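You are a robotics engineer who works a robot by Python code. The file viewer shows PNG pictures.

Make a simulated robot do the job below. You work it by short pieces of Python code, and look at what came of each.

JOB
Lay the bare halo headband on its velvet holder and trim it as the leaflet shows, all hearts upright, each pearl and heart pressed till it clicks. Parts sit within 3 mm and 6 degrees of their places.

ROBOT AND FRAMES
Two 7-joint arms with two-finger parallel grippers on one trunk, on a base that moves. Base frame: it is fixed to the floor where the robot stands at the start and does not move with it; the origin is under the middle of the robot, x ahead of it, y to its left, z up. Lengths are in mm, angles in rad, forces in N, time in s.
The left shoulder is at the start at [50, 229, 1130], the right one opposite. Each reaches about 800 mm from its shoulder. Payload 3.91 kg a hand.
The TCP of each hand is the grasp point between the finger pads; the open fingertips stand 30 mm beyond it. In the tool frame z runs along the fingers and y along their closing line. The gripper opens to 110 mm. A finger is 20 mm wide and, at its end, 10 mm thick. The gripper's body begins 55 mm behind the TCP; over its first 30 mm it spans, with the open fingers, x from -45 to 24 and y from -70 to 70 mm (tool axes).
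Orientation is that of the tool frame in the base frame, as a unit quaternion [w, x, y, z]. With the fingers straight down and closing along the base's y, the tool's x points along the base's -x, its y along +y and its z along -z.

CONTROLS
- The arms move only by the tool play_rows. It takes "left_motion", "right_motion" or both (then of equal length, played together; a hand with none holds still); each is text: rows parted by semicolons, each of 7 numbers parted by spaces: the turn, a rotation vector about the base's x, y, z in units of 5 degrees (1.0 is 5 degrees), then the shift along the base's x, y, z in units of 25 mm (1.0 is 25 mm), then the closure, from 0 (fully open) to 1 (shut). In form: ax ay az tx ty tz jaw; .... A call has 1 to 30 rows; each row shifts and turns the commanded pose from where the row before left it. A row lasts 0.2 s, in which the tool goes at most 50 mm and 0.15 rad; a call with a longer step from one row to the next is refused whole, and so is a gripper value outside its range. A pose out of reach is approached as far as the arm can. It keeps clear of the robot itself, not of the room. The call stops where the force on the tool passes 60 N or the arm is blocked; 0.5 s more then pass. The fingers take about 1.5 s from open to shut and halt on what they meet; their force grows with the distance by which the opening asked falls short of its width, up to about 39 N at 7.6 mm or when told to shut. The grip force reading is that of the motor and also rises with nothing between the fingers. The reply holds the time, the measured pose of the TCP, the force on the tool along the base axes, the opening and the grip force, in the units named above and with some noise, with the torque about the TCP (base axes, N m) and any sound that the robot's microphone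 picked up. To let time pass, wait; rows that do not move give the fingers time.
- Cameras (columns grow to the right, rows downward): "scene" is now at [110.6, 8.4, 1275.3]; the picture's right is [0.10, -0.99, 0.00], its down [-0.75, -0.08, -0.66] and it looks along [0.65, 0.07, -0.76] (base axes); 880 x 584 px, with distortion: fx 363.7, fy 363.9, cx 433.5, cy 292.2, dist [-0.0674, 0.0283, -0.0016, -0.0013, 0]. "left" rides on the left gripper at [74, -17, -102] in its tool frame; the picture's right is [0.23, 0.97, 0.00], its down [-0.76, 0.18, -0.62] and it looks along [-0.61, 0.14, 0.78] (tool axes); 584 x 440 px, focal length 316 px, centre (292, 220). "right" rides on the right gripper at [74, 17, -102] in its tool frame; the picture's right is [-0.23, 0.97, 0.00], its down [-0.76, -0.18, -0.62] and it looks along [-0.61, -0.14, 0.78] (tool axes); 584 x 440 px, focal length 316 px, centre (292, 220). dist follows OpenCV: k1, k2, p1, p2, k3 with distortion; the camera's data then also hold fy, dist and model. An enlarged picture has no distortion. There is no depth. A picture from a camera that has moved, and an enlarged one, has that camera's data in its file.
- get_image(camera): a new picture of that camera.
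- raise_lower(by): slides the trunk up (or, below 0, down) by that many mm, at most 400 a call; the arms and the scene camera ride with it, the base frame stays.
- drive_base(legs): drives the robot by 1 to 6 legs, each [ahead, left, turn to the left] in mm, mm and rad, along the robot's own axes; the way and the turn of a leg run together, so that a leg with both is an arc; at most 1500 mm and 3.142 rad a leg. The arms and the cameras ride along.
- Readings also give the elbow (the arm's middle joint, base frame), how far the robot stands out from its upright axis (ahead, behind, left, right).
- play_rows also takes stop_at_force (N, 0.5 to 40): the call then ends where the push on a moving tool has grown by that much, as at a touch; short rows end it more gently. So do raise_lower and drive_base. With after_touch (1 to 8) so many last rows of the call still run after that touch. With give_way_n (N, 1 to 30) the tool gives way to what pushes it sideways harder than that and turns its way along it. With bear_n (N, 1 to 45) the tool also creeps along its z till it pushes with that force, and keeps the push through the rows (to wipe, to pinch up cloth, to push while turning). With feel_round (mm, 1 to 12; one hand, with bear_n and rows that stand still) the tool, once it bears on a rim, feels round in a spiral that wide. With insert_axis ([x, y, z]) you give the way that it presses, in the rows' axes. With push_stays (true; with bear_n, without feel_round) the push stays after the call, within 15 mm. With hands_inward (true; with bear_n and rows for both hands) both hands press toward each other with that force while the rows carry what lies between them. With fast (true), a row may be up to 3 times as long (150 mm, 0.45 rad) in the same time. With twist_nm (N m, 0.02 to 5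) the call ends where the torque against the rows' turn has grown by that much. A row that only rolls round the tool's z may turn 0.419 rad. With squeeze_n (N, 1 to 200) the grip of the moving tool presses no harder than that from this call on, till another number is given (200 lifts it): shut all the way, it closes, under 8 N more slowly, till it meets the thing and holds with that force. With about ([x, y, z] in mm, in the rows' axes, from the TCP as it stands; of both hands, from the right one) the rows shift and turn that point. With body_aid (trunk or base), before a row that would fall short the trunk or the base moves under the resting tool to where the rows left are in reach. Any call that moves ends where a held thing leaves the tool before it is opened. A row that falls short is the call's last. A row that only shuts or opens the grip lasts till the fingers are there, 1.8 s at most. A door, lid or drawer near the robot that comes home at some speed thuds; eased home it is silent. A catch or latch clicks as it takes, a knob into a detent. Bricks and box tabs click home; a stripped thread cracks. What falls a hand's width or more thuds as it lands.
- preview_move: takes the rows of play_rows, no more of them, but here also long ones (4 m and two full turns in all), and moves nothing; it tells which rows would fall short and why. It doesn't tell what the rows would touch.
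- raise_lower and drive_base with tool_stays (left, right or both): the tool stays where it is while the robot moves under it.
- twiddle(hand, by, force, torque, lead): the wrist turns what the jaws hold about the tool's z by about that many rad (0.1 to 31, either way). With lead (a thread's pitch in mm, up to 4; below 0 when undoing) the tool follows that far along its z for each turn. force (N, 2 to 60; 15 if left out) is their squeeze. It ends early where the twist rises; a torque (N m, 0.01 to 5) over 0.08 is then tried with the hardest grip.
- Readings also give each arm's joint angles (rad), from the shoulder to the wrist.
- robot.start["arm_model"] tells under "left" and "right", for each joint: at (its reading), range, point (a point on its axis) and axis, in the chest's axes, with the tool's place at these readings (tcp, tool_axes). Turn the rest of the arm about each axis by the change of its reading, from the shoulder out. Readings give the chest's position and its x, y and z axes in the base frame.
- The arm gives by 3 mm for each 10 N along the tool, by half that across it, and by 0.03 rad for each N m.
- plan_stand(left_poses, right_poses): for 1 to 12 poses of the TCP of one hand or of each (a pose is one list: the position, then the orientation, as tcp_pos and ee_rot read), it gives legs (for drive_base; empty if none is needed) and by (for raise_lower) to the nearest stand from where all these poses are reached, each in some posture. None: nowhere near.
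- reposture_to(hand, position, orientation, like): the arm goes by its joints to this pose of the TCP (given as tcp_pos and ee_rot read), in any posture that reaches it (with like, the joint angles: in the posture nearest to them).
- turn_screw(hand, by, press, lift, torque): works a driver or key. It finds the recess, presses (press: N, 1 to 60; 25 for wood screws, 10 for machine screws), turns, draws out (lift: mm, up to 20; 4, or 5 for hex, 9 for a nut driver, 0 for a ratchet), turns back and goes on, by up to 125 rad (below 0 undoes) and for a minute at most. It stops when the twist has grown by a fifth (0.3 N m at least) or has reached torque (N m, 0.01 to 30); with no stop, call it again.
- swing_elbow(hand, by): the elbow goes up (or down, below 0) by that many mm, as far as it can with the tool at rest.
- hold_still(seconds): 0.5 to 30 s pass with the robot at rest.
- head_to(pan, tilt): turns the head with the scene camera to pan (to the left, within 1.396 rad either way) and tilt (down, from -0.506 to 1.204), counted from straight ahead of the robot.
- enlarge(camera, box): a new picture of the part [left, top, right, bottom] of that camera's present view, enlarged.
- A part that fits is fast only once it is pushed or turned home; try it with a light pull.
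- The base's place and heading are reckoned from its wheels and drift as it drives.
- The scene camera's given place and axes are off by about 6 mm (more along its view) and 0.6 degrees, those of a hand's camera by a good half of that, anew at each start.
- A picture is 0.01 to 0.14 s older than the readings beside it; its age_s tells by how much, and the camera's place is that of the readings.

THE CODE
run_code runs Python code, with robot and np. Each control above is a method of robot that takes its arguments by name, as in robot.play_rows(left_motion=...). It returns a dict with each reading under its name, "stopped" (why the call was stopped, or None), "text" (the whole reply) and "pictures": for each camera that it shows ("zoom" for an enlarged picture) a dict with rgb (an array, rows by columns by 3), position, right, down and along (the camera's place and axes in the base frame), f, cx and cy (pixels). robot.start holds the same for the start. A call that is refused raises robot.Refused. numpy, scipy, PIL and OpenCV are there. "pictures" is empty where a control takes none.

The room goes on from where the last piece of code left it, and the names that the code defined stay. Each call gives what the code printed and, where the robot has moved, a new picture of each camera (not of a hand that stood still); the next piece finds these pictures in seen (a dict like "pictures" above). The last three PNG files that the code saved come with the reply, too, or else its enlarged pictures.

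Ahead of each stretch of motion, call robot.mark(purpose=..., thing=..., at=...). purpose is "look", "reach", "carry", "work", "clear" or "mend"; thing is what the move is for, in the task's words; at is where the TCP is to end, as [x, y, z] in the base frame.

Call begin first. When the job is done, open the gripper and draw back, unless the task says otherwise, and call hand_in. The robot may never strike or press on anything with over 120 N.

Request:
begin()

```text
The code runs in /workdir/runs/start0.
time_s: 0.0
left_tcp_pos: [472.3, 88.6, 1033.5]
left_ee_rot: [0.001, -0.001, 1.0, 0.0]
left_ft_force: [1.0, -0.3, -0.3]
left_torque: [-0.01, 0.01, 0.01]
left_finger_gap: 110.0
left_grip_force: 0.0
left_joint angles: [1.957, 0.452, -1.801, 1.595, -1.225, 1.511, -2.047]
left_elbow: [318.4, 346.8, 1237.7]
right_tcp_pos: [374.9, -272.9, 1027.4]
right_ee_rot: [0.0, 0.0, 1.0, 0.0]
right_ft_force: [0.6, -0.1, 0.1]
right_torque: [0.04, -0.02, -0.02]
right_finger_gap: 110.1
right_grip_force: 0.1
right_joint angles: [-0.449, 2.285, 0.497, 2.096, -1.031, 1.218, -2.379]
right_elbow: [157.5, -456.8, 1312.3]
trunk travel left (down, up): [-350.0, 153.0]
robot x, y, heading: [3.6, 0.3, -0.005]
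stands out: [518.0, 295.0, 413.0, 532.0]
chest position: [-0.3, 0.8, 1129.9]
chest axes: [[1.0, 0.0, 0.0], [0.0, 1.0, 0.0], [0.0, 0.0, 1.0]]
head pan, tilt: [0.103, 0.855]
at 0 s; pictures: scene, right, left
```

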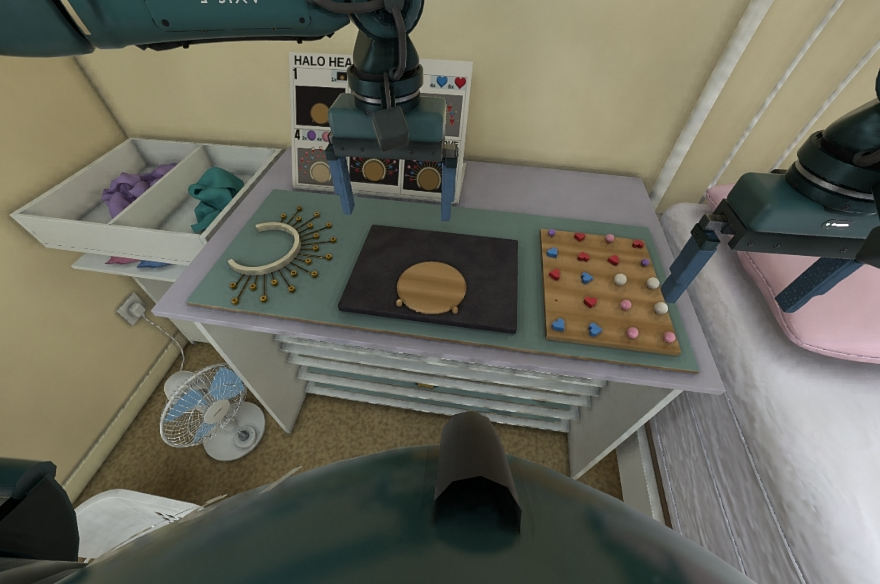

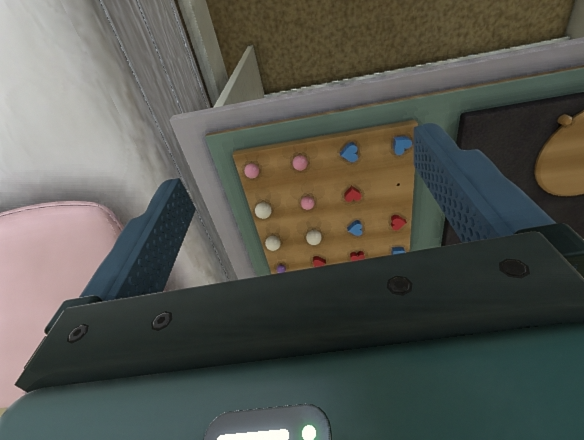

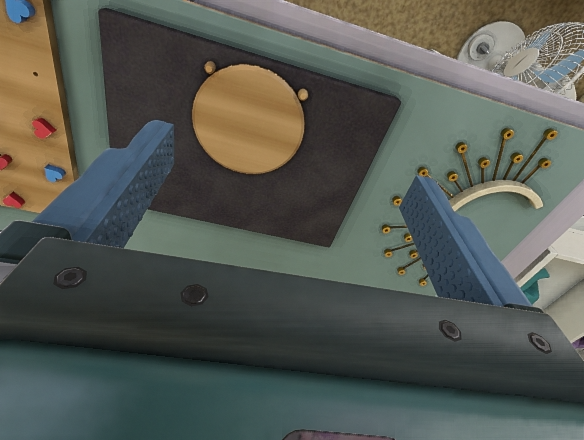

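```python
import numpy as np, cv2, json
from PIL import Image
print(robot.start.keys())
for k,v in robot.start['pictures'].items():
    print(k,{a:(b if a!='rgb' else b.shape) for a,b in v.items()})
print(robot.start['arm_model'])
def save(p,name):
    Image.fromarray(np.asarray(p['rgb']).astype(np.uint8)).save(name)
Z={}
for n,b in dict(leaf=[280,45,480,205],band=[205,190,355,315],tray=[525,215,695,365]).items():
    r=robot.enlarge(camera='scene',box=b)
    Z[n]=r['pictures']['zoom']; print(n,{a:(b if a!='rgb' else b.shape) for a,b in Z[n].items()})
    save(Z[n],n+'.png')
```

```text
dict_keys(['stopped', 'text', 'time_s', 'left_tcp_pos', 'left_ee_rot', 'left_ft_force', 'left_torque', 'left_finger_gap', 'left_grip_force', 'left_joint angles', 'left_elbow', 'right_tcp_pos', 'right_ee_rot', 'right_ft_force', 'right_torque', 'right_finger_gap', 'right_grip_force', 'right_joint angles', 'right_elbow', 'trunk travel left (down, up)', 'robot x, y, heading', 'stands out', 'chest position', 'chest axes', 'head pan, tilt', 'pictures', 'arm_model'])
scene {'position': array([ 110.6,    8.4, 1275.3]), 'right': array([ 0.1023, -0.9948,  0.    ]), 'down': array([-0.751 , -0.0772, -0.6558]), 'along': array([ 0.6523,  0.0671, -0.755 ]), 'f': 363.7, 'cx': 433.5, 'cy': 292.2, 'fy': 363.9, 'dist': array([-0.0674,  0.0283, -0.0016, -0.0013,  0.    ]), 'model': 'radial', 'age_s': 0.036, 'rgb': (584, 880, 3)}
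right {'position': array([ 300.5, -256.9, 1129.1]), 'right': array([ 2.269e-01,  9.739e-01, -5.000e-04]), 'down': array([ 0.7619, -0.1772,  0.623 ]), 'along': array([ 0.6067, -0.1418, -0.7823]), 'f': 316.1, 'cx': 292.0, 'cy': 220.0, 'age_s': 0.047, 'rgb': (440, 584, 3)}
left {'position': array([ 399.6,   72.4, 1134.8]), 'right': array([-2.294e-01,  9.734e-01,  6.000e-04]), 'down': array([0.7619, 0.1791, 0.6224]), 'along': array([ 0.6057,  0.1432, -0.7827]), 'f': 316.1, 'cx': 292.0, 'cy': 220.0, 'age_s': 0.019, 'rgb': (440, 584, 3)}
{'left': {'at': [1.95704, 0.45187, -1.80101, 1.5961, -1.22592, 1.51058, -2.04675], 'range': [[-1.15192, 2.96706], [-0.40143, 2.56563], [-2.56563, 2.56563], [0.03491, 2.51327], [-2.86234, 2.86234], [-2.00713, 2.00713], [-3.00197, 3.00197]], 'point': [[50.0, 164.6, 0.0], [50.0, 229.0, 0.0], [127.5, 269.6, 31.5], [317.9, 346.8, 104.0], [378.9, 270.0, 105.0], [472.4, 89.1, 92.8], [472.4, 89.1, 37.8]], 'axis': [[0.0, -1.0, 0.0], [-0.3767, 0.0, 0.9263], [-0.8334, -0.4366, -0.3389], [0.2745, 0.2052, -0.9394], [-0.4585, 0.8867, 0.0598], [0.8883, 0.4593, 0.0], [-0.0001, 0.0003, 1.0]], 'slides': [False, False, False, False, False, False, False], 'tcp': [472.4, 89.0, -97.2], 'tool_axes': [[-1.0, -0.0013, -0.0001], [-0.0013, 1.0, -0.0003], [0.0001, -0.0003, -1.0]]}, 'right': {'at': [-0.44925, 2.28394, 0.49707, 2.09579, -1.03219, 1.21859, -2.37836], 'range': [[-1.15192, 2.96706], [-0.40143, 2.56563], [-2.56563, 2.56563], [0.03491, 2.51327], [-2.86234, 2.86234], [-2.00713, 2.00713], [-3.00197, 3.00197]], 'point': [[50.0, -164.6, 0.0], [50.0, -229.0, 0.0], [76.4, -299.3, 54.8], [157.1, -457.2, 181.6], [236.6, -404.9, 158.1], [374.9, -272.5, 87.8], [374.9, -272.4, 32.8]], 'axis': [[0.0, -1.0, 0.0], [-0.9008, 0.0, 0.4343], [0.2842, -0.7563, 0.5893], [-0.1408,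 0.5751, 0.8059], [0.6782, 0.649, -0.3447], [-0.6913, 0.7225, 0.0002], [0.0001, 0.0003, -1.0]], 'slides': [False, False, False, False, False, False, False], 'tcp': [375.0, -272.4, -102.2], 'tool_axes': [[-1.0, -0.0001, -0.0001], [-0.0001, 1.0, 0.0003], [0.0001, 0.0003, -1.0]]}}
leaf {'position': array([ 110.6,    8.4, 1275.3]), 'right': array([ 0.1023, -0.9948,  0.    ]), 'down': array([-0.751 , -0.0772, -0.6558]), 'along': array([ 0.6523,  0.0671, -0.755 ]), 'f': 1266.3, 'cx': 631.0, 'cy': 884.7, 'age_s': 0.036, 'rgb': (580, 880, 3)}
band {'position': array([ 110.6,    8.4, 1275.3]), 'right': array([ 0.1023, -0.9948,  0.    ]), 'down': array([-0.751 , -0.0772, -0.6558]), 'along': array([ 0.6523,  0.0671, -0.755 ]), 'f': 1650.6, 'cx': 1149.2, 'cy': 473.3, 'age_s': 0.036, 'rgb': (580, 880, 3)}
tray {'position': array([ 110.6,    8.4, 1275.3]), 'right': array([ 0.1023, -0.9948,  0.    ]), 'down': array([-0.751 , -0.0772, -0.6558]), 'along': array([ 0.6523,  0.0671, -0.755 ]), 'f': 1362.6, 'cx': -239.3, 'cy': 297.1, 'age_s': 0.036, 'rgb': (580, 880, 3)}
at 0 s; pictures: leaf.png, band.png, tray.png
```

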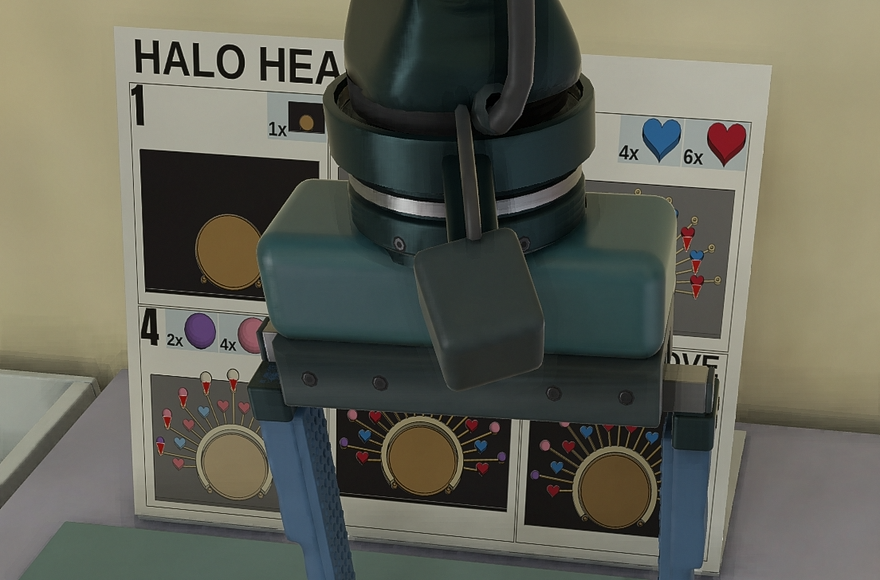

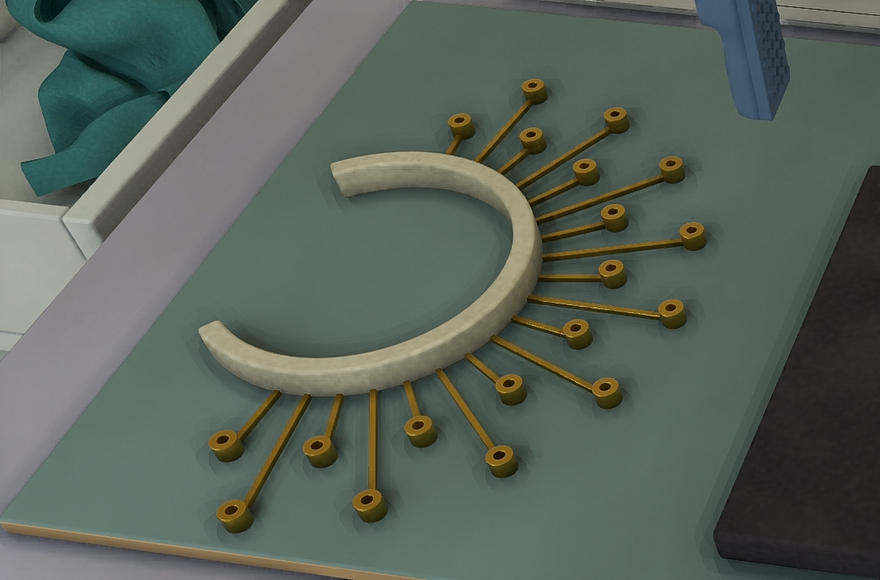

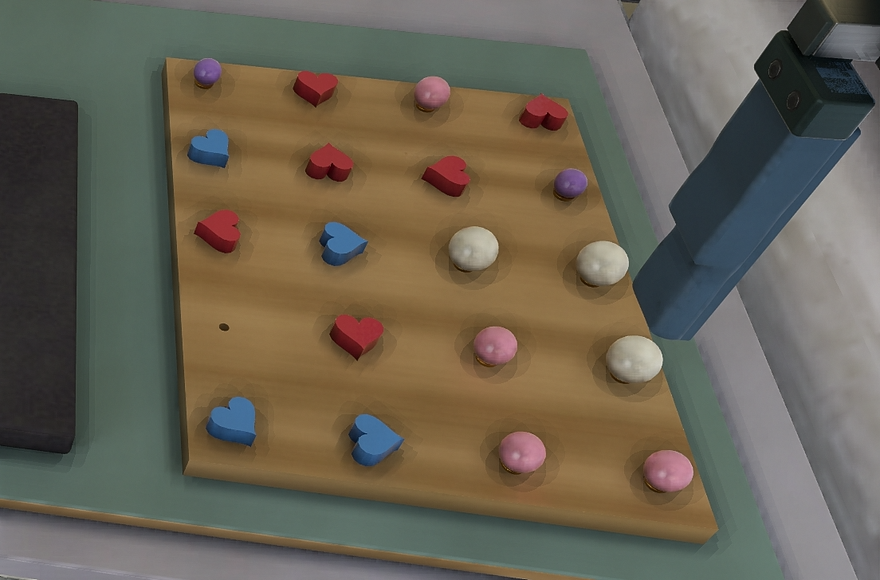

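```python
def zoom(cam,b,name=None):
    p=robot.enlarge(camera=cam,box=[int(x) for x in b])['pictures']['zoom']
    if name: save(p,name+'.png')
    return p
Z['hold']=zoom('scene',[330,215,530,345],'hold')
Z['Lhold']=zoom('left',[85,0,415,255],'Lhold')
Z['Lband']=zoom('left',[370,110,584,300],'Lband')
for k in ['hold','Lhold','Lband']: print(k,{a:(b if a!='rgb' else b.shape) for a,b in Z[k].items()})
```

```text
hold {'position': array([ 110.6,    8.4, 1275.3]), 'right': array([ 0.1023, -0.9948,  0.    ]), 'down': array([-0.751 , -0.0772, -0.6558]), 'along': array([ 0.6523,  0.0671, -0.755 ]), 'f': 1589.1, 'cx': 454.9, 'cy': 343.5, 'age_s': 0.036, 'rgb': (580, 880, 3)}
Lhold {'position': array([ 399.6,   72.4, 1134.8]), 'right': array([-2.294e-01,  9.734e-01,  6.000e-04]), 'down': array([0.7619, 0.1791, 0.6224]), 'along': array([ 0.6057,  0.1432, -0.7827]), 'f': 545.3, 'cx': 364.5, 'cy': 379.6, 'age_s': 0.019, 'rgb': (440, 584, 3)}
Lband {'position': array([ 399.6,   72.4, 1134.8]), 'right': array([-2.294e-01,  9.734e-01,  6.000e-04]), 'down': array([0.7619, 0.1791, 0.6224]), 'along': array([ 0.6057,  0.1432, -0.7827]), 'f': 731.9, 'cx': -92.2, 'cy': 254.7, 'age_s': 0.019, 'rgb': (440, 584, 3)}
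at 0 s; pictures: hold.png, Lhold.png, Lband.png
```

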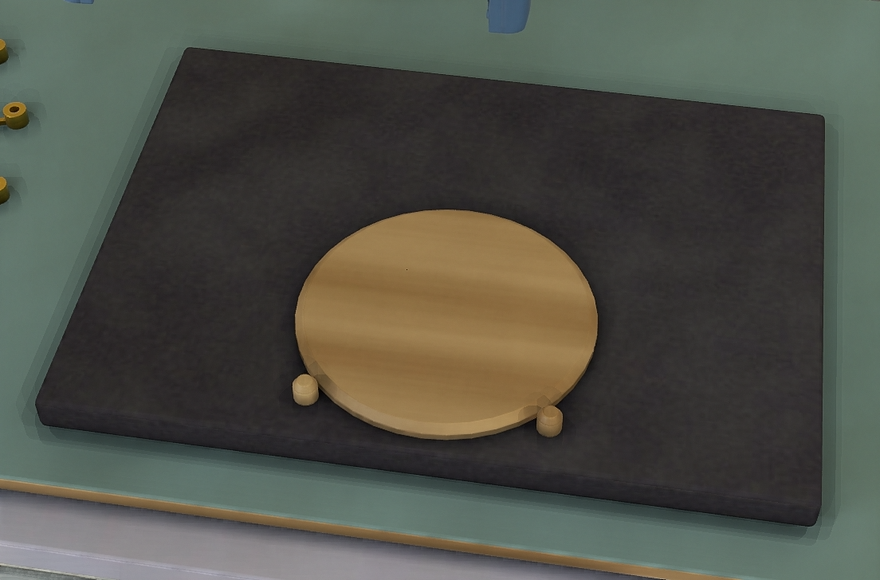

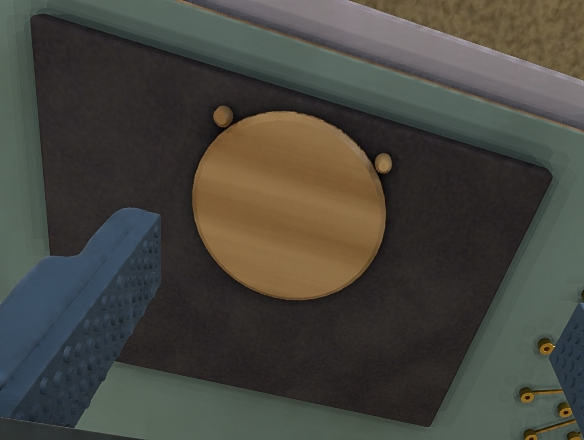

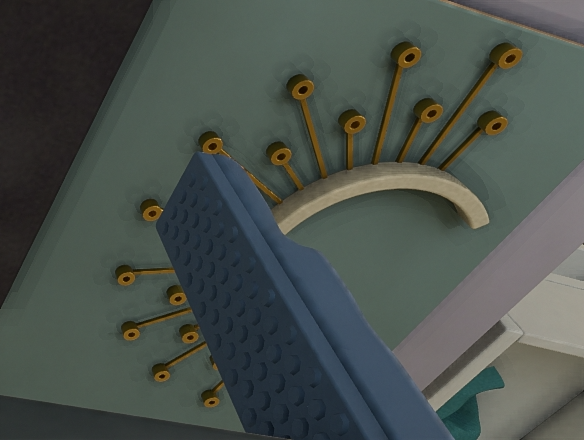

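```python
def ray(p,u,v):
    x=(u-p['cx'])/p['f']; y=(v-p['cy'])/p.get('fy',p['f'])
    if 'dist' in p:
        K=np.eye(3); x,y=cv2.undistortPoints(np.array([[[x,y]]],float),K,np.array(p['dist'],float))[0,0]
    d=np.array(p['right'])*x+np.array(p['down'])*y+np.array(p['along'])
    return np.array(p['position'],float),d/np.linalg.norm(d)
def onz(p,u,v,z):
    o,d=ray(p,u,v); return o+d*(z-o[2])/d[2]
def tri(obs):
    A=np.zeros((3,3));b=np.zeros(3);R=[]
    for p,u,v in obs:
        o,d=ray(p,u,v);M=np.eye(3)-np.outer(d,d);A+=M;b+=M@o;R.append((o,M))
    X=np.linalg.solve(A,b)
    return X,[round(float(np.linalg.norm(M@(X-o))),2) for o,M in R]
def proj(p,X):
    X=np.atleast_2d(np.array(X,float))-np.array(p['position'])
    z=X@np.array(p['along']);x=X@np.array(p['right'])/z;y=X@np.array(p['down'])/z
    if 'dist' in p:
        k1,k2,p1,p2,k3=p['dist'];r2=x*x+y*y;s=1+k1*r2+k2*r2**2+k3*r2**3
        x,y=x*s+2*p1*x*y+p2*(r2+2*x*x),y*s+p1*(r2+2*y*y)+2*p2*x*y
    return np.stack([p['cx']+p['f']*x,p['cy']+p.get('fy',p['f'])*y],-1)
np.set_printoptions(precision=2,suppress=True,linewidth=150)
sb={1:(460,120),2:(533,86),3:(531,134),4:(615,114),5:(584,165),6:(671,163),7:(613,211),8:(692,230),9:(611,268),10:(671,308),11:(576,328),12:(606,386),13:(510,383),14:(500,455),15:(419,425),16:(368,499),17:(319,445),18:(232,510),19:(224,439)}
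lb={19:(495,125),18:(509,58),17:(430,112),16:(408,56),15:(354,124),14:(302,89),13:(281,156),12:(212,145),10:(151,213),8:(125,278),6:(131,334),4:(161,376),2:(211,402),7:(177,298),5:(190,337)}
for k in lb: print(k,*tri([(Z['band'],*sb[k]),(Z['Lband'],*lb[k])]))
print('holder')
for a,b in [((189,47),(431,427)),((36,406),(553,176)),((820,508),(32,16)),((304,381),(385,162)),((550,413),(222,115))]:
    print(*tri([(Z['hold'],*a),(Z['Lhold'],*b)]))
Z['Rtray']=zoom('right',[220,105,440,280],'Rtray')
```

```text
19 [510.86 418.81 788.9 ] [0.4, 0.4]
18 [477.45 400.12 787.3 ] [0.21, 0.21]
17 [512.2  380.46 788.4 ] [0.24, 0.24]
16 [488.14 350.4  787.22] [0.29, 0.29]
15 [527.84 346.37 787.29] [0.08, 0.08]
14 [516.47 308.93 786.22] [0.13, 0.13]
13 [554.   318.34 787.88] [0.41, 0.41]
12 [556.62 278.65 787.49] [0.3, 0.3]
10 [607.41 267.2  784.83] [0.43, 0.43]
8 [655.2  271.19 787.56] [0.45, 0.45]
6 [695.93 292.21 791.63] [0.58, 0.58]
4 [728.25 328.88 792.4 ] [0.31, 0.31]
2 [743.94 374.39 793.78] [0.21, 0.21]
7 [661.3  308.75 790.11] [0.21, 0.21]
5 [689.13 330.94 792.45] [0.23, 0.23]
holder
[697.22 198.32 797.37] [2.42, 2.42]
[482.05 212.45 788.75] [0.66, 0.66]
[468.8  -93.74 783.42] [0.96, 0.96]
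[494.2  106.91 802.23] [0.43, 0.43]
[491.41  10.95 798.25] [0.0, 0.0]
at 0 s; pictures: Rtray.png
```

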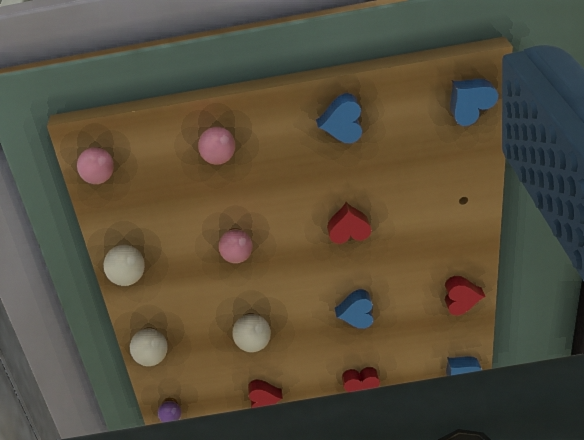

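```python
from scipy.spatial.transform import Rotation as Rot
S0=robot.start['pictures']['scene']
print('leaflet foot',onz(S0,293,190,778),onz(S0,460,203,778))
print('organiser',onz(S0,283,150,800),onz(S0,203,240,800))
pts=[(336,168),(400,158),(450,162),(500,183),(525,225),(520,275),(480,320),(420,352),(350,364),(290,363),(240,352),(210,327)]
P=np.array([onz(Z['band'],*q,797) for q in pts]);print(P)
def circfit(P):
    P=np.array(P)[:,:2];A=np.c_[2*P,np.ones(len(P))];s=np.linalg.lstsq(A,(P**2).sum(1),rcond=None)[0]
    r=np.sqrt(s[2]+s[0]**2+s[1]**2);return s[:2],r,np.linalg.norm(P-s[:2],axis=1)-r
print(circfit(P))
SP={k:onz(Z['band'],*sb[k],788) for k in sb}
print(circfit([SP[k] for k in SP if k%2==1]));print(circfit([SP[k] for k in SP if k%2==0]))
c=circfit([SP[k] for k in SP if k%2==1])[0]
print([round(np.degrees(np.arctan2(*(SP[k][:2]-c)[::-1])),1) for k in SP])
R0=Rot.from_matrix(np.diag([-1.,1,-1]))
def Ryaw(deg): return Rot.from_euler('z',deg,degrees=True)*R0
def q2R(q): return Rot.from_quat([q[1],q[2],q[3],q[0]])
def R2q(R):
    q=R.as_quat();return [q[3],q[0],q[1],q[2]]
last=robot.start
def pose(h,r=None):
    r=r or last
    return np.array(r[h+'_tcp_pos'],float),q2R(r[h+'_ee_rot'])
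def gap2c(g): return float(np.clip(1-g/110,0,1))
def fmt(rows): return '; '.join(' '.join('%.4f'%x for x in r) for r in rows)
def mkrows(p0,Rr0,seq):
    rows=[];p,R=np.array(p0,float),Rr0
    for q,Q,c in seq:
        rv=(Q*R.inv()).as_rotvec()
        rows.append(list(np.degrees(rv)/5)+list((np.array(q)-p)/25)+[c]);p,R=np.array(q,float),Q
    return rows
print(robot.preview_move(left_motion=fmt(mkrows(*pose('left'),[([610,335,920],Ryaw(-6),0.5),([610,335,825],Ryaw(-6),0.5),([610,335,880],Ryaw(-6),0.5),([600,60,880],Ryaw(90),0.5),([600,60,835],Ryaw(90),0.5)])))['text'])
```

```text
leaflet foot [832.42 426.14 778.  ] [817.94  19.5  778.  ]
organiser [982.51 504.29 800.  ] [612.14 529.26 800.  ]
[[669.74 439.74 797.  ]
 [679.74 413.52 797.  ]
 [679.27 389.53 797.  ]
 [667.03 361.29 797.  ]
 [640.09 339.91 797.  ]
 [608.22 330.65 797.  ]
 [579.58 337.51 797.  ]
 [558.78 355.05 797.  ]
 [549.19 380.7  797.  ]
 [547.24 405.26 797.  ]
 [551.23 428.46 797.  ]
 [564.04 447.66 797.  ]]
(array([612.69, 399.58]), np.float64(67.9617328957237), array([ 1.81,  0.52, -0.62, -1.49, -2.3 ,  1.12,  2.39,  1.96, -1.72, -2.27, -0.06,  0.43]))
(array([615.63, 403.33]), np.float64(105.35570144391559), array([ 0.36,  0.04, -0.31, -0.29, -0.13,  0.22,  0.3 ,  0.16, -0.05, -0.31]))
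(array([615.24, 402.84]), np.float64(138.15316336503403), array([ 0.03,  0.02, -0.06, -0.1 ,  0.11,  0.01,  0.13, -0.19,  0.06]))
[np.float64(0.4), np.float64(-10.4), np.float64(-20.5), np.float64(-31.4), np.float64(-41.6), np.float64(-52.5), np.float64(-62.9), np.float64(-73.7), np.float64(-84.3), np.float64(-94.8), np.float64(-105.3), np.float64(-115.5), np.float64(-125.9), np.float64(-136.5), np.float64(-147.0), np.float64(-157.4), np.float64(-167.8), np.float64(-178.6), np.float64(170.8)]
left hand would fall short: row 2 (row 2: joint 7 at its end (1 is at the shoulder); short by 30.0 mm and 0.0 rad; another posture of the arm reaches the last pose; with body_aid the robot looks for a place from which the rows are in reach)
at 0 s; pictures: scene
```

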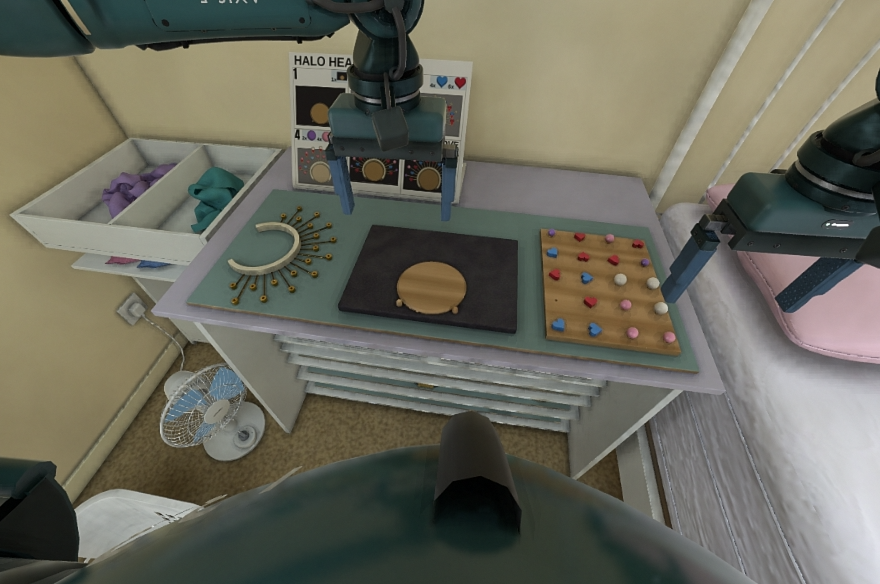

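```python
def PQ(p,yaw): return [float(x) for x in p]+[float(x) for x in R2q(Ryaw(yaw))]
Lp=[PQ([610,335,820],-5),PQ([610,335,900],-5),PQ([605,60,830],90)]
Rp=[PQ([675,60,825],-180),PQ([675,60,825],0),PQ([560,195,825],0),PQ([560,195,825],-180),PQ([560,-80,825],0),PQ([700,-150,825],0),PQ([700,-320,825],-180),PQ([460,-320,825],0),PQ([460,-150,825],0)]
r=robot.plan_stand(left_poses=Lp,right_poses=Rp);print(r['text'])
print('table edge',onz(S0,152,313,775),onz(S0,724,393,775))
print('panel feet',onz(S0,290,433,0),onz(S0,571,480,0))
print('drawer bottom',onz(S0,305,392,0),onz(S0,568,432,0))
print('fan',onz(S0,236,440,0),'basket',onz(S0,200,510,300), 'bed',onz(S0,650,520,0))
print('tray',[onz(Z['tray'],*q,790) for q in [(166,58),(570,99),(717,530),(186,462)]])
```

```text
legs: [[225.0, 150.0, 0.0]]
by: 0.0
table edge [441.75 546.97 775.  ] [ 386.02 -406.    775.  ]
panel feet [506.41 557.05   0.  ] [ 449.78 -408.73    0.  ]
drawer bottom [664.17 554.41   0.  ] [ 609.78 -418.51    0.  ]
fan [459.62 738.13  -0.  ] basket [208.33 579.25 300.  ] bed [ 353.3  -639.41    0.  ]
tray [array([ 728.3 , -154.84,  790.  ]), array([ 715.51, -368.66,  790.  ]), array([ 444.02, -352.19,  790.  ]), array([ 455.71, -138.61,  790.  ])]
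at 0 s; pictures: scene
```

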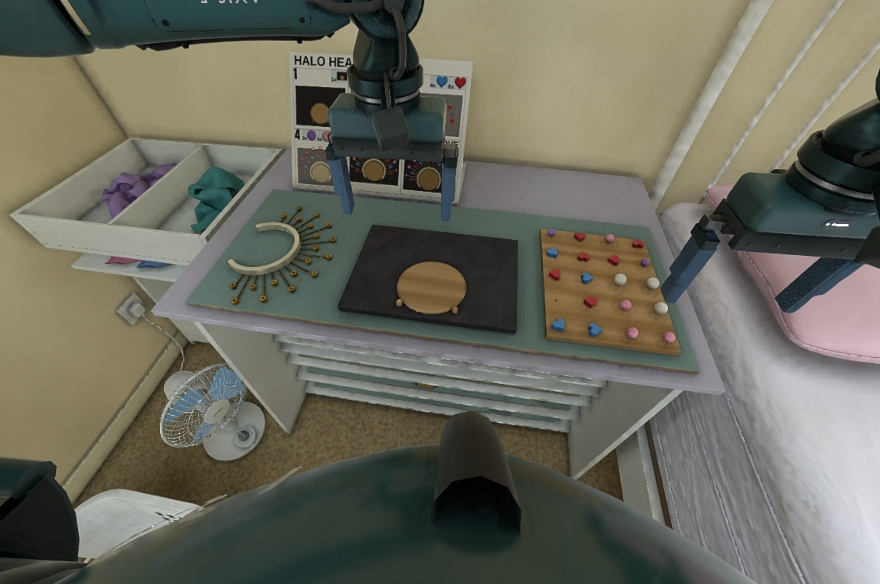

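```python
def prev(h,wps,d=(0,0,0)):
    seq=[(np.array(p,float)-np.array(d),Ryaw(y),0.5) for p,y in wps]
    try:
        return robot.preview_move(**{h+'_motion':fmt(mkrows(*pose(h),seq))})['text']
    except robot.Refused as e: return 'REF '+str(e)
for d in [(150,70,0),(170,100,0),(190,120,0),(150,100,-60)]:
    print('---',d)
    print(prev('left',[([610,335,920],-5),([610,335,820],-5),([610,335,880],-5),([600,60,880],90),([600,60,830],90)],d))
    for y in (-10,-170):
        print(y,prev('right',[([500,-250,900],y/2),([695,-345,825],y),([675,60,825],y),([640,150,825],y),([560,195,825],y),([560,-80,825],y),([470,-160,825],y),([465,-330,825],y)],d))
```

```text
--- (150, 70, 0)
every row is in reach
-10 right hand would fall short: row 2, 3, 4, 5, 6, 7 (row 2: joint 1, 2, 7 at its end (1 is at the shoulder); short by 21.0 mm and 0.0 rad; another posture of the arm reaches the last pose; with body_aid the robot looks for a place from which the rows are in reach)
-170 right hand would fall short: row 2, 3, 4, 5, 6, 7 (row 2: joint 1, 2 at its end (1 is at the shoulder); short by 20.0 mm and 0.122 rad; another posture of the arm reaches the last pose; with body_aid the robot looks for a place from which the rows are in reach)
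--- (170, 100, 0)
every row is in reach
-10 right hand would fall short: row 2, 3, 4, 5, 6 (row 2: joint 1, 7 at its end (1 is at the shoulder); short by 11.0 mm and 0.0 rad; another posture of the arm reaches the last pose; with body_aid the robot looks for a place from which the rows are in reach)
-170 right hand would fall short: row 2, 3, 4, 5, 6 (row 2: joint 1, 2 at its end (1 is at the shoulder); short by 7.0 mm and 0.035 rad; another posture of the arm reaches the last pose; with body_aid the robot looks for a place from which the rows are in reach)
--- (190, 120, 0)
every row is in reach
-10 right hand would fall short: row 2, 3, 4, 5, 6 (row 2: joint 1, 7 at its end (1 is at the shoulder); short by 4.0 mm and 0.0 rad; another posture of the arm reaches the last pose; with body_aid the robot looks for a place from which the rows are in reach)
-170 right hand would fall short: row 3, 4, 5, 6 (row 3: joint 1, 2 at its end (1 is at the shoulder); short by 227.0 mm and 0.0 rad; another posture of the arm reaches the last pose; with body_aid the robot looks for a place from which the rows are in reach)
--- (150, 100, -60)
every row is in reach
-10 right hand would fall short: row 3, 4, 5, 6 (row 3: joint 1, 2 at its end (1 is at the shoulder); short by 233.0 mm and 0.0 rad; another posture of the arm reaches the last pose; with body_aid the robot looks for a place from which the rows are in reach)
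-170 right hand would fall short: row 3, 4, 5, 6 (row 3: joint 1, 2 at its end (1 is at the shoulder); short by 231.0 mm and 0.0 rad; another posture of the arm reaches the last pose; with body_aid the robot looks for a place from which the rows are in reach)
at 0 s; pictures: scene
```

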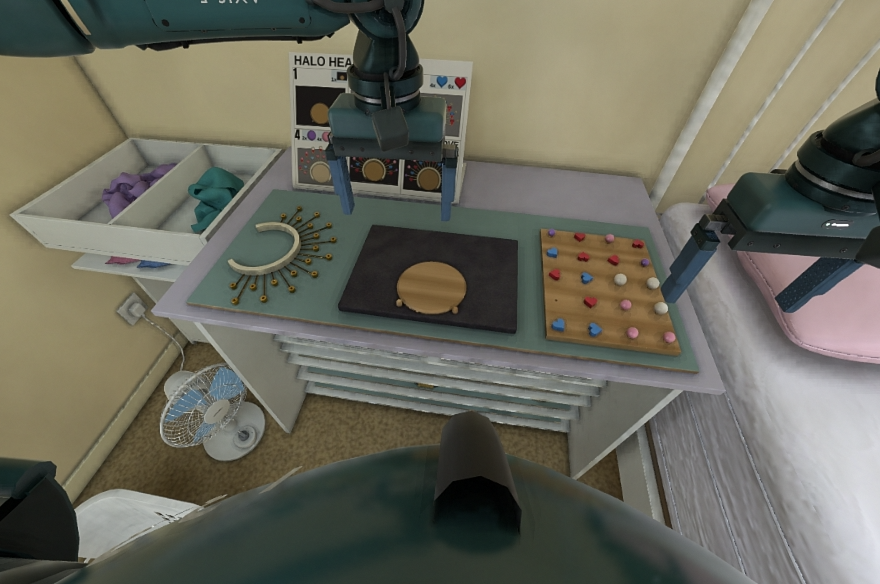

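```python
AM=robot.start['arm_model']
def fk(h,q,allp=False):
    m=AM[h];R=np.eye(3);t=np.zeros(3);P=[]
    for i in range(7):
        a=np.array(m['axis'][i]);a=a/np.linalg.norm(a);p=np.array(m['point'][i])
        P.append(R@p+t)
        Ri=Rot.from_rotvec(a*(q[i]-m['at'][i])).as_matrix()
        t=R@(p-Ri@p)+t;R=R@Ri
    p=R@np.array(m['tcp'])+t;RR=R@np.array(m['tool_axes']).T
    return (p,RR,P) if allp else (p,RR)
from scipy.optimize import least_squares
def ik(h,p,R,q0,chest,w=3.):
    m=AM[h];lo,hi=np.array(m['range']).T;q0=np.array(q0,float)
    def f(q):
        a,B=fk(h,q);return np.r_[a+chest-p,300*Rot.from_matrix(B@R.as_matrix().T).as_rotvec(),w*(q-q0)*np.array([1,1,1,.2,.5,.2,.02])]
    s=least_squares(f,np.clip(q0,lo+.01,hi-.01),bounds=(lo+.005,hi-.005));return s.x,np.linalg.norm(s.fun[:6])
qn=[1.75,0.5,-1.8,1.4,-1.2,1.5,-1.0]
for d in [(150,70,0),(170,100,0)]:
    print('---',d);ch=np.array([0,0,1130.])+d
    for p in [[695,-345,825],[705,-175,825],[675,60,825],[640,150,825],[560,195,825],[560,-80,825],[470,-160,825],[465,-330,825]]:
        q,e=ik('right',np.array(p,float),Ryaw(-90),qn,ch);print(p,q,round(e,2),fk('right',q,True)[2][3]+ch)
    for y in (10,170):
        W=[([500,-250,900],y/2),([695,-345,825],y),([675,60,825],y),([640,150,825],y),([560,195,825],y),([560,-80,825],y),([470,-160,825],y),([465,-330,825],y)]
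        print(y,prev('left',[((np.array(p)-d)*[1,-1,1],a) for p,a in W]))
```

```text
--- (150, 70, 0)
[695, -345, 825] [ 1.56  0.86 -1.97  1.1  -1.38  1.2  -1.37] 0.01 [ 415.72 -382.35 1119.62]
[705, -175, 825] [ 1.57  0.61 -1.96  1.25 -1.45  1.2  -0.95] 0.01 [ 464.83 -321.21 1121.17]
[675, 60, 825] [ 1.53  0.1  -1.91  1.14 -1.47  1.24 -0.55] 0.02 [ 509.7  -172.6  1109.38]
[640, 150, 825] [ 1.5  -0.12 -1.89  1.04 -1.47  1.27 -0.42] 0.03 [ 504.47 -103.55 1102.69]
[560, 195, 825] [ 1.51 -0.18 -1.89  1.25 -1.52  1.26 -0.14] 0.03 [ 500.86  -85.05 1106.75]
[560, -80, 825] [ 1.61  0.67 -2.    1.91 -1.68  1.18 -0.32] 0.01 [ 455.19 -336.19 1132.04]
[470, -160, 825] [ 1.61  1.05 -2.07  2.27 -1.87  1.21 -0.3 ] 0.03 [ 368.87 -419.77 1127.24]
[465, -330, 825] [ 1.57  1.56 -1.98  2.11 -1.79  1.22 -0.98] 0.04 [ 220.94 -468.88 1122.01]
10 every row is in reach
170 every row is in reach
--- (170, 100, 0)
[695, -345, 825] [ 1.57  0.95 -1.98  1.15 -1.39  1.19 -1.41] 0.02 [ 415.23 -370.55 1121.83]
[705, -175, 825] [ 1.58  0.72 -1.97  1.35 -1.47  1.19 -0.96] 0.01 [ 465.55 -319.28 1125.35]
[675, 60, 825] [ 1.55  0.23 -1.92  1.32 -1.5   1.22 -0.48] 0.01 [ 526.09 -180.5  1116.58]
[640, 150, 825] [ 1.53  0.01 -1.9   1.26 -1.51  1.24 -0.33] 0.02 [ 529.65 -112.71 1110.61]
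[560, 195, 825] [ 1.53 -0.07 -1.9   1.45 -1.57  1.24 -0.05] 0.02 [ 527.39  -87.5  1112.31]
[560, -80, 825] [ 1.62  0.78 -2.02  2.   -1.72  1.18 -0.33] 0.02 [ 452.65 -334.89 1132.57]
[470, -160, 825] [ 1.6   1.2  -2.07  2.33 -1.91  1.22 -0.38] 0.04 [ 347.74 -412.14 1123.53]
[465, -330, 825] [ 1.55  1.67 -1.96  2.1  -1.79  1.22 -1.1 ] 0.05 [ 206.65 -439.31 1122.75]
10 every row is in reach
170 every row is in reach
at 0 s; pictures: scene
```

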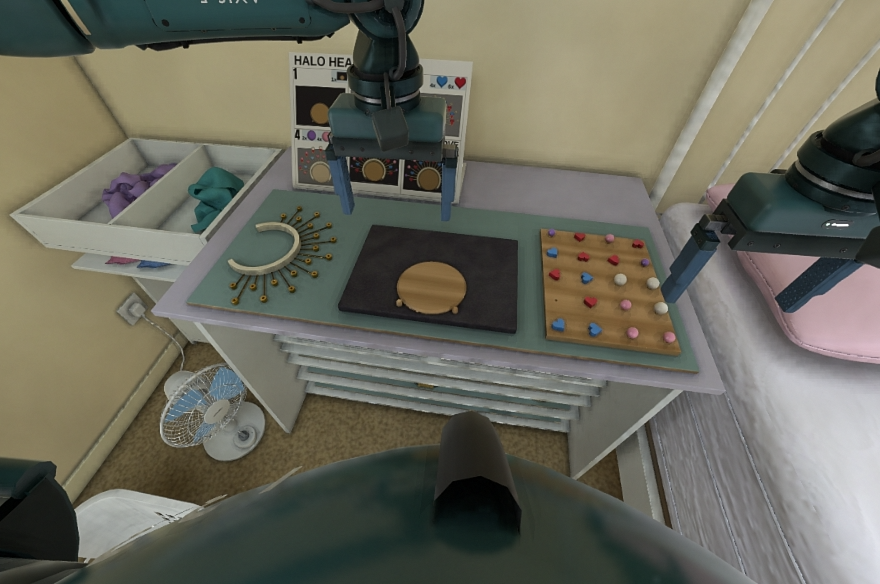

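```python
LOG=[]
def upd(r):
    global last
    last=r;LOG.append({k:v for k,v in r.items() if k!='pictures'});return r
def smooth(n):
    t=np.arange(1,n+1)/n;return t*t*(3-2*t)*0.7+0.3*t
def yawof(R):
    M=(R*R0.inv()).as_matrix();return np.degrees(np.arctan2(M[1,0],M[0,0]))
robot.mark(purpose='reach',thing='halo headband',at=[610,335,915])
r=upd(robot.drive_base(legs=[[160,85,0]]));print(r['text'])
```

```text
time_s: 1.8
left_tcp_pos: [633.5, 177.6, 1032.6]
left_ee_rot: [0.0, -0.002, 1.0, 0.001]
left_ft_force: [-0.6, 0.7, -0.5]
left_torque: [0.04, 0.01, -0.01]
left_finger_gap: 110.0
left_grip_force: 0.1
left_joint angles: [1.957, 0.452, -1.801, 1.597, -1.225, 1.51, -2.047]
left_elbow: [479.6, 434.9, 1236.1]
right_tcp_pos: [537.2, -185.2, 1027.2]
right_ee_rot: [0.0, -0.002, 1.0, 0.0]
right_ft_force: [0.0, -0.1, 0.9]
right_torque: [0.03, -0.03, 0.05]
right_finger_gap: 110.1
right_grip_force: 0.0
right_joint angles: [-0.449, 2.285, 0.497, 2.096, -1.031, 1.218, -2.379]
right_elbow: [318.2, -370.1, 1312.1]
trunk travel left (down, up): [-350.0, 153.0]
robot x, y, heading: [164.5, 87.2, 0.002]
stands out: [519.0, 295.0, 413.0, 532.0]
chest position: [161.0, 86.2, 1130.4]
chest axes: [[1.0, 0.0042, -0.0003], [-0.0042, 1.0, 0.0], [0.0003, 0.0, 1.0]]
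head pan, tilt: [0.103, 0.855]
at 2 s; pictures: scene, right, left
```

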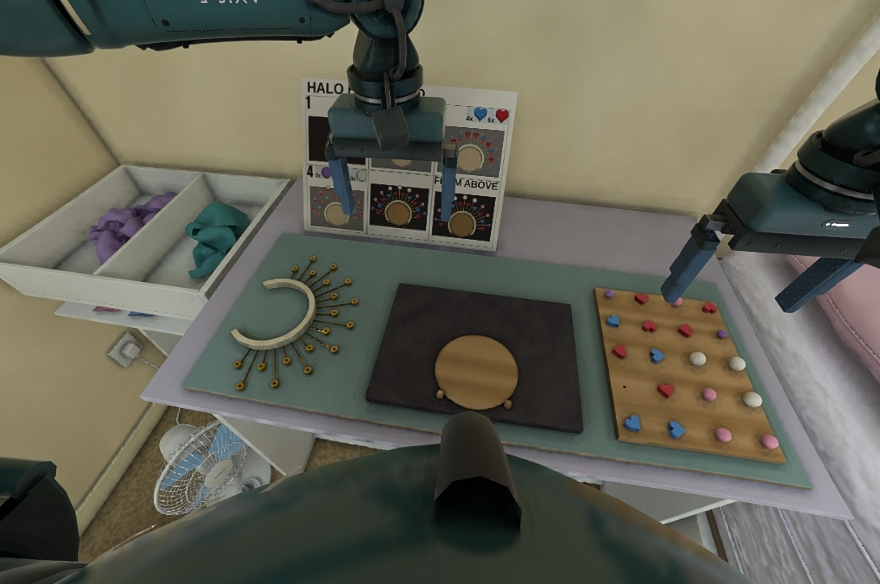

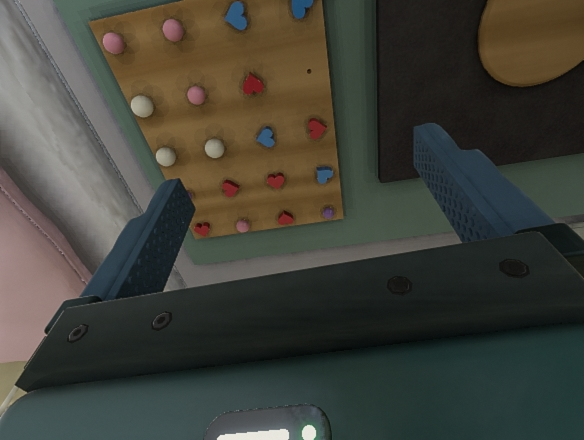

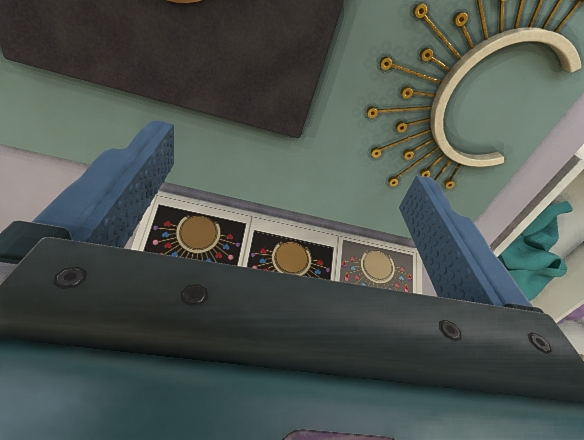

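```python
Z['band2']=zoom('scene',[205,250,385,398],'band2')
Z['Lband2']=zoom('left',[350,0,584,195],'Lband2')
Z['hold2']=zoom('scene',[355,275,595,440],'hold2')
Z['tray2']=zoom('scene',[585,280,795,470])
Z['Rtray2']=zoom('right',[80,0,400,245])
Z['Rhold2']=zoom('right',[350,0,584,195])
Z['Lhold2']=zoom('left',[0,0,350,160])
```

```text
at 2 s; pictures: band2.png, Lband2.png, hold2.png
```

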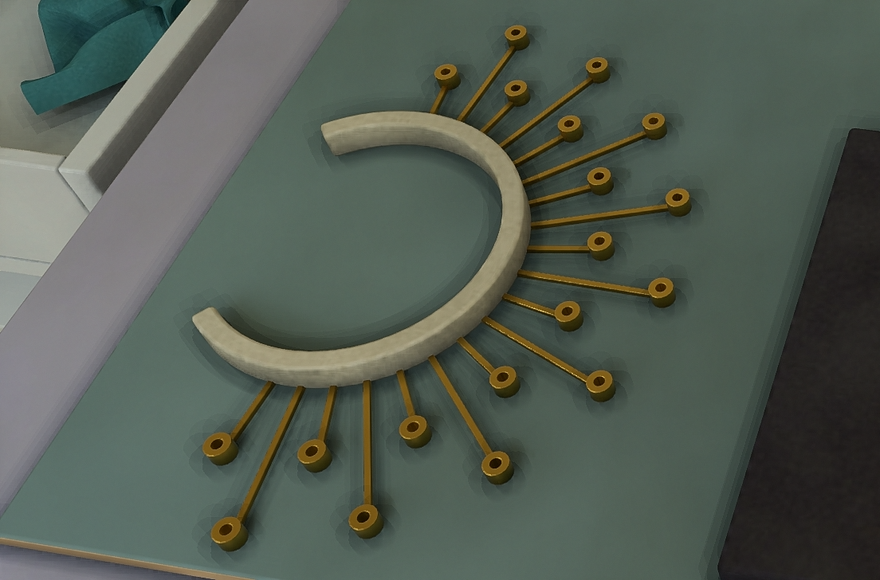

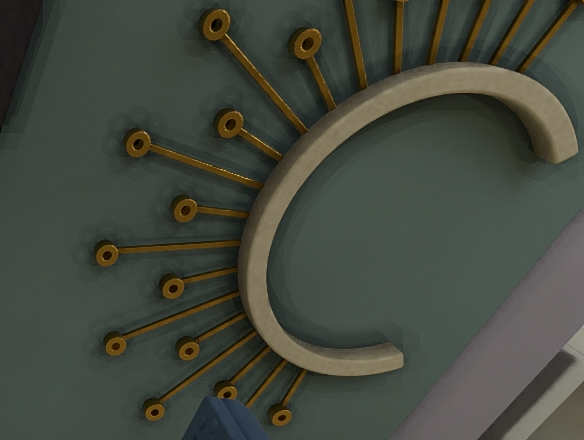

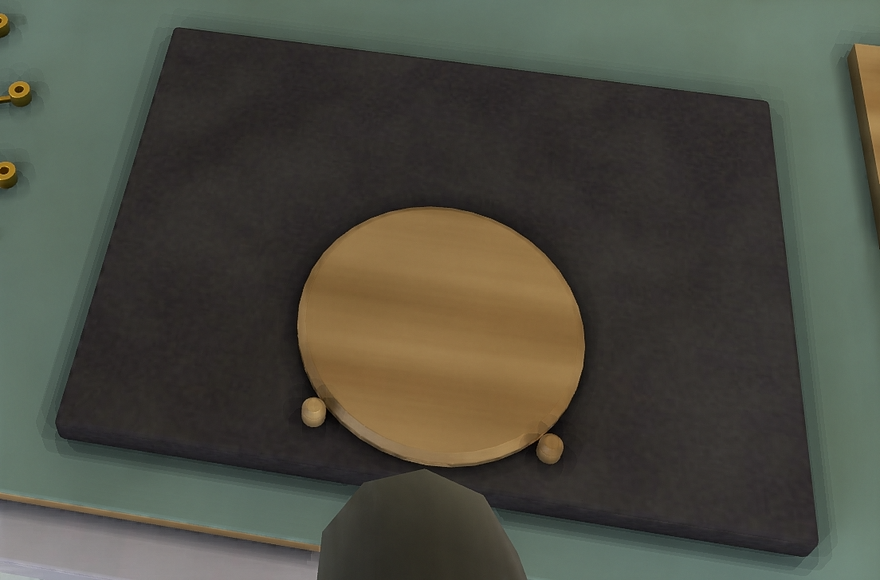

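```python
sb2={1:(446,73),2:(516,33),3:(516,89),4:(597,66),5:(569,124),6:(653,121),7:(599,177),8:(677,197),9:(600,242),10:(660,287),11:(567,311),12:(599,381),13:(502,377),14:(495,463),15:(413,427),16:(363,516),17:(313,451),18:(226,529),19:(217,444)}
lb2={1:(281,417),4:(155,412),5:(189,351),6:(116,345),7:(173,288),8:(107,255),9:(185,210),10:(138,144),11:(231,124),12:(216,24),13:(308,43)}
def hole(p,u,v,rad):
    g=np.asarray(p['rgb']).astype(float);g=g[...,0]*.5+g[...,1]*.5
    H,W=g.shape;yy,xx=np.mgrid[:H,:W]
    for it in range(3):
        m=(xx-u)**2+(yy-v)**2<rad**2
        lo,hi=np.percentile(g[m],5),np.percentile(g[m],80)
        w=np.clip(((lo+hi)/2-g)/(hi-lo)*3+.5,0,1)*m
        u,v=(w*xx).sum()/w.sum(),(w*yy).sum()/w.sum()
    return u,v
OBS=[]
for nm,cam,D,rad in [('band','scene',sb,7),('Lband','left',lb,6),('band2','scene',sb2,7.5),('Lband2','left',lb2,7)]:
    Z[nm]['cam']=cam
    dd=[]
    for k,(u,v) in D.items():
        a=hole(Z[nm],u,v,rad);dd.append(np.hypot(a[0]-u,a[1]-v));OBS.append((nm,('b',k),a))
    print(nm,np.round(dd,1))
for k in lb2: print(k,*tri([(Z[n],*a) for n,kk,a in OBS if kk==('b',k) and n.endswith('2')]))
```

```text
band [1.2 2.  0.5 0.7 0.6 0.7 0.7 1.  0.9 1.1 1.1 1.5 1.8 1.5 1.6 1.7 2.6 1.5 1.9]
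Lband [1.4 1.1 2.  1.9 0.8 0.9 0.4 1.1 1.  1.2 0.1 3.9 4.7 0.9 1.6]
band2 [0.5 1.7 0.9 0.5 1.  0.5 1.4 0.3 1.7 0.4 0.4 0.3 0.3 0.2 0.8 0.9 1.9 0.8 0.8]
Lband2 [0.7 0.6 0.2 1.1 0.3 0.1 0.3 0.2 0.7 0.5 0.8]
1 [727.19 410.96 783.39] [0.0, 0.0]
4 [741.68 338.79 781.85] [0.04, 0.04]
5 [700.93 339.95 783.36] [0.37, 0.37]
6 [707.65 300.42 782.68] [0.29, 0.29]
7 [670.66 316.4  782.68] [0.44, 0.44]
8 [662.73 277.26 781.8 ] [0.46, 0.46]
9 [633.63 305.21 782.44] [0.56, 0.56]
10 [611.92 271.53 781.75] [0.67, 0.67]
11 [594.73 307.89 782.75] [0.69, 0.69]
12 [562.32 284.23 782.21] [0.83, 0.83]
13 [559.5  324.27 782.98] [0.79, 0.79]
at 2 s; pictures: none, as the robot has not moved
```

```python
def path(p0,wps,round_=25):
    P=[np.array(p0,float)]+[np.array(w,float) for w in wps]
    out=[P[0]]
    for i in range(1,len(P)-1):
        a,b,c=P[i-1],P[i],P[i+1]
        la,lc=np.linalg.norm(a-b),np.linalg.norm(c-b)
        if la<1e-6 or lc<1e-6: continue
        s=b+(a-b)/la*min(round_,la*.5);e=b+(c-b)/lc*min(round_,lc*.5)
        for t in np.linspace(0,1,12): out.append((1-t)**2*s+2*t*(1-t)*b+t*t*e)
    out.append(P[-1]);out=np.array(out)
    L=np.r_[0,np.cumsum(np.linalg.norm(np.diff(out,axis=0),axis=1))]
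    return out,L
YAW={'left':0.,'right':0.};GAP={'left':110.,'right':110.}
def curyaw(h,R=None):
    y=yawof(R if R is not None else pose(h)[1]);return y+360*round((YAW[h]-y)/360)
def plan(h,wps,yaw=None,gap=None,step=36,round_=25,yw=(0,1),gw=(0,1),nmin=2,p0=None,R0_=None,rstep=0.14):
    p,R=pose(h)
    if p0 is not None: p=np.array(p0,float)
    if R0_ is not None: R=R0_
    y0=curyaw(h,R);y1=y0 if yaw is None else yaw
    g0=GAP[h];g1=g0 if gap is None else gap
    out,L=path(p,wps,round_)
    n=max(nmin,int(np.ceil(L[-1]*1.35/step)),int(np.ceil(np.radians(abs(y1-y0))/rstep/(yw[1]-yw[0]))))
    tilt=(R*Ryaw(y0).inv()).as_rotvec();seq=[]
    for i,s in enumerate(smooth(n)):
        t=(i+1)/n
        q=np.array([np.interp(s*L[-1],L,out[:,k]) for k in range(3)])
        a=np.clip((t-yw[0])/(yw[1]-yw[0]),0,1);b=np.clip((t-gw[0])/(gw[1]-gw[0]),0,1)
        seq.append((q,Rot.from_rotvec(tilt*(1-t))*Ryaw(y0+(y1-y0)*a),gap2c(g0+(g1-g0)*b)))
    return mkrows(p,R,seq),y1,g1
def brief(h,r):
    p,R=pose(h,r);z=R.as_matrix()[:,2]
    print('t',r['time_s'],h,p,'yaw %.2f'%curyaw(h,R),'tilt',np.degrees(z[:2]),'gap',r[h+'_finger_gap'],'gf',r[h+'_grip_force'],'F',r[h+'_ft_force'],'T',r[h+'_torque'],'stop',r['stopped'],[ (k,r[k]) for k in r if 'sound' in k or 'hear' in k])
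def play(h,rows,**kw):
    for i in range(0,len(rows),30):
        r=upd(robot.play_rows(**{h+'_motion':fmt(rows[i:i+30])},**kw))
        if r['stopped']: break
    return r
def go(h,wps,yaw=None,gap=None,kw={},**k):
    rows,y1,g1=plan(h,wps,yaw,gap,**k)
    r=play(h,rows,**kw);YAW[h]=y1;GAP[h]=g1;brief(h,r);return r
robot.mark(purpose='reach',thing='halo headband',at=[614,340,895])
r=go('left',[[618,320,960],[614,340,895]],yaw=-5,gap=44,round_=60)
print(r['text'])
Z['leaf3']=zoom('scene',[295,70,525,260],'leaf3')
```

```text
t 4.1 left [613.5 339.8 896. ] yaw -4.93 tilt [ 0.11 -0.12] gap 43.9 gf 0.2 F [0.3, -0.4, -0.4] T [0.03, -0.02, -0.01] stop None []
time_s: 4.1
left_tcp_pos: [613.5, 339.8, 896.0]
left_ee_rot: [0.001, 0.043, 0.999, -0.001]
left_ft_force: [0.3, -0.4, -0.4]
left_torque: [0.03, -0.02, -0.01]
left_finger_gap: 43.9
left_grip_force: 0.2
left_joint angles: [1.758, 0.909, -1.962, 1.817, -1.515, 1.307, -2.354]
left_elbow: [411.0, 551.4, 1161.6]
right_tcp_pos: [537.5, -185.0, 1027.4]
right_ee_rot: [0.0, -0.002, 1.0, 0.0]
right_ft_force: [1.0, -0.2, 0.3]
right_torque: [-0.01, -0.04, 0.01]
right_finger_gap: 110.1
right_grip_force: 0.1
right_joint angles: [-0.452, 2.285, 0.496, 2.098, -1.037, 1.215, -2.377]
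right_elbow: [322.1, -370.1, 1311.4]
left joints allow a turn about the tool's z of: [0.524, -5.411]
trunk travel left (down, up): [-350.0, 153.0]
robot x, y, heading: [165.0, 87.5, 0.002]
stands out: [501.0, 295.0, 532.0, 532.0]
chest position: [162.6, 86.2, 1132.1]
chest axes: [[1.0, 0.0042, 0.0], [-0.0042, 1.0, 0.0], [0.0, 0.0, 1.0]]
head pan, tilt: [0.103, 0.855]
at 4 s; pictures: scene, left, leaf3.png
```

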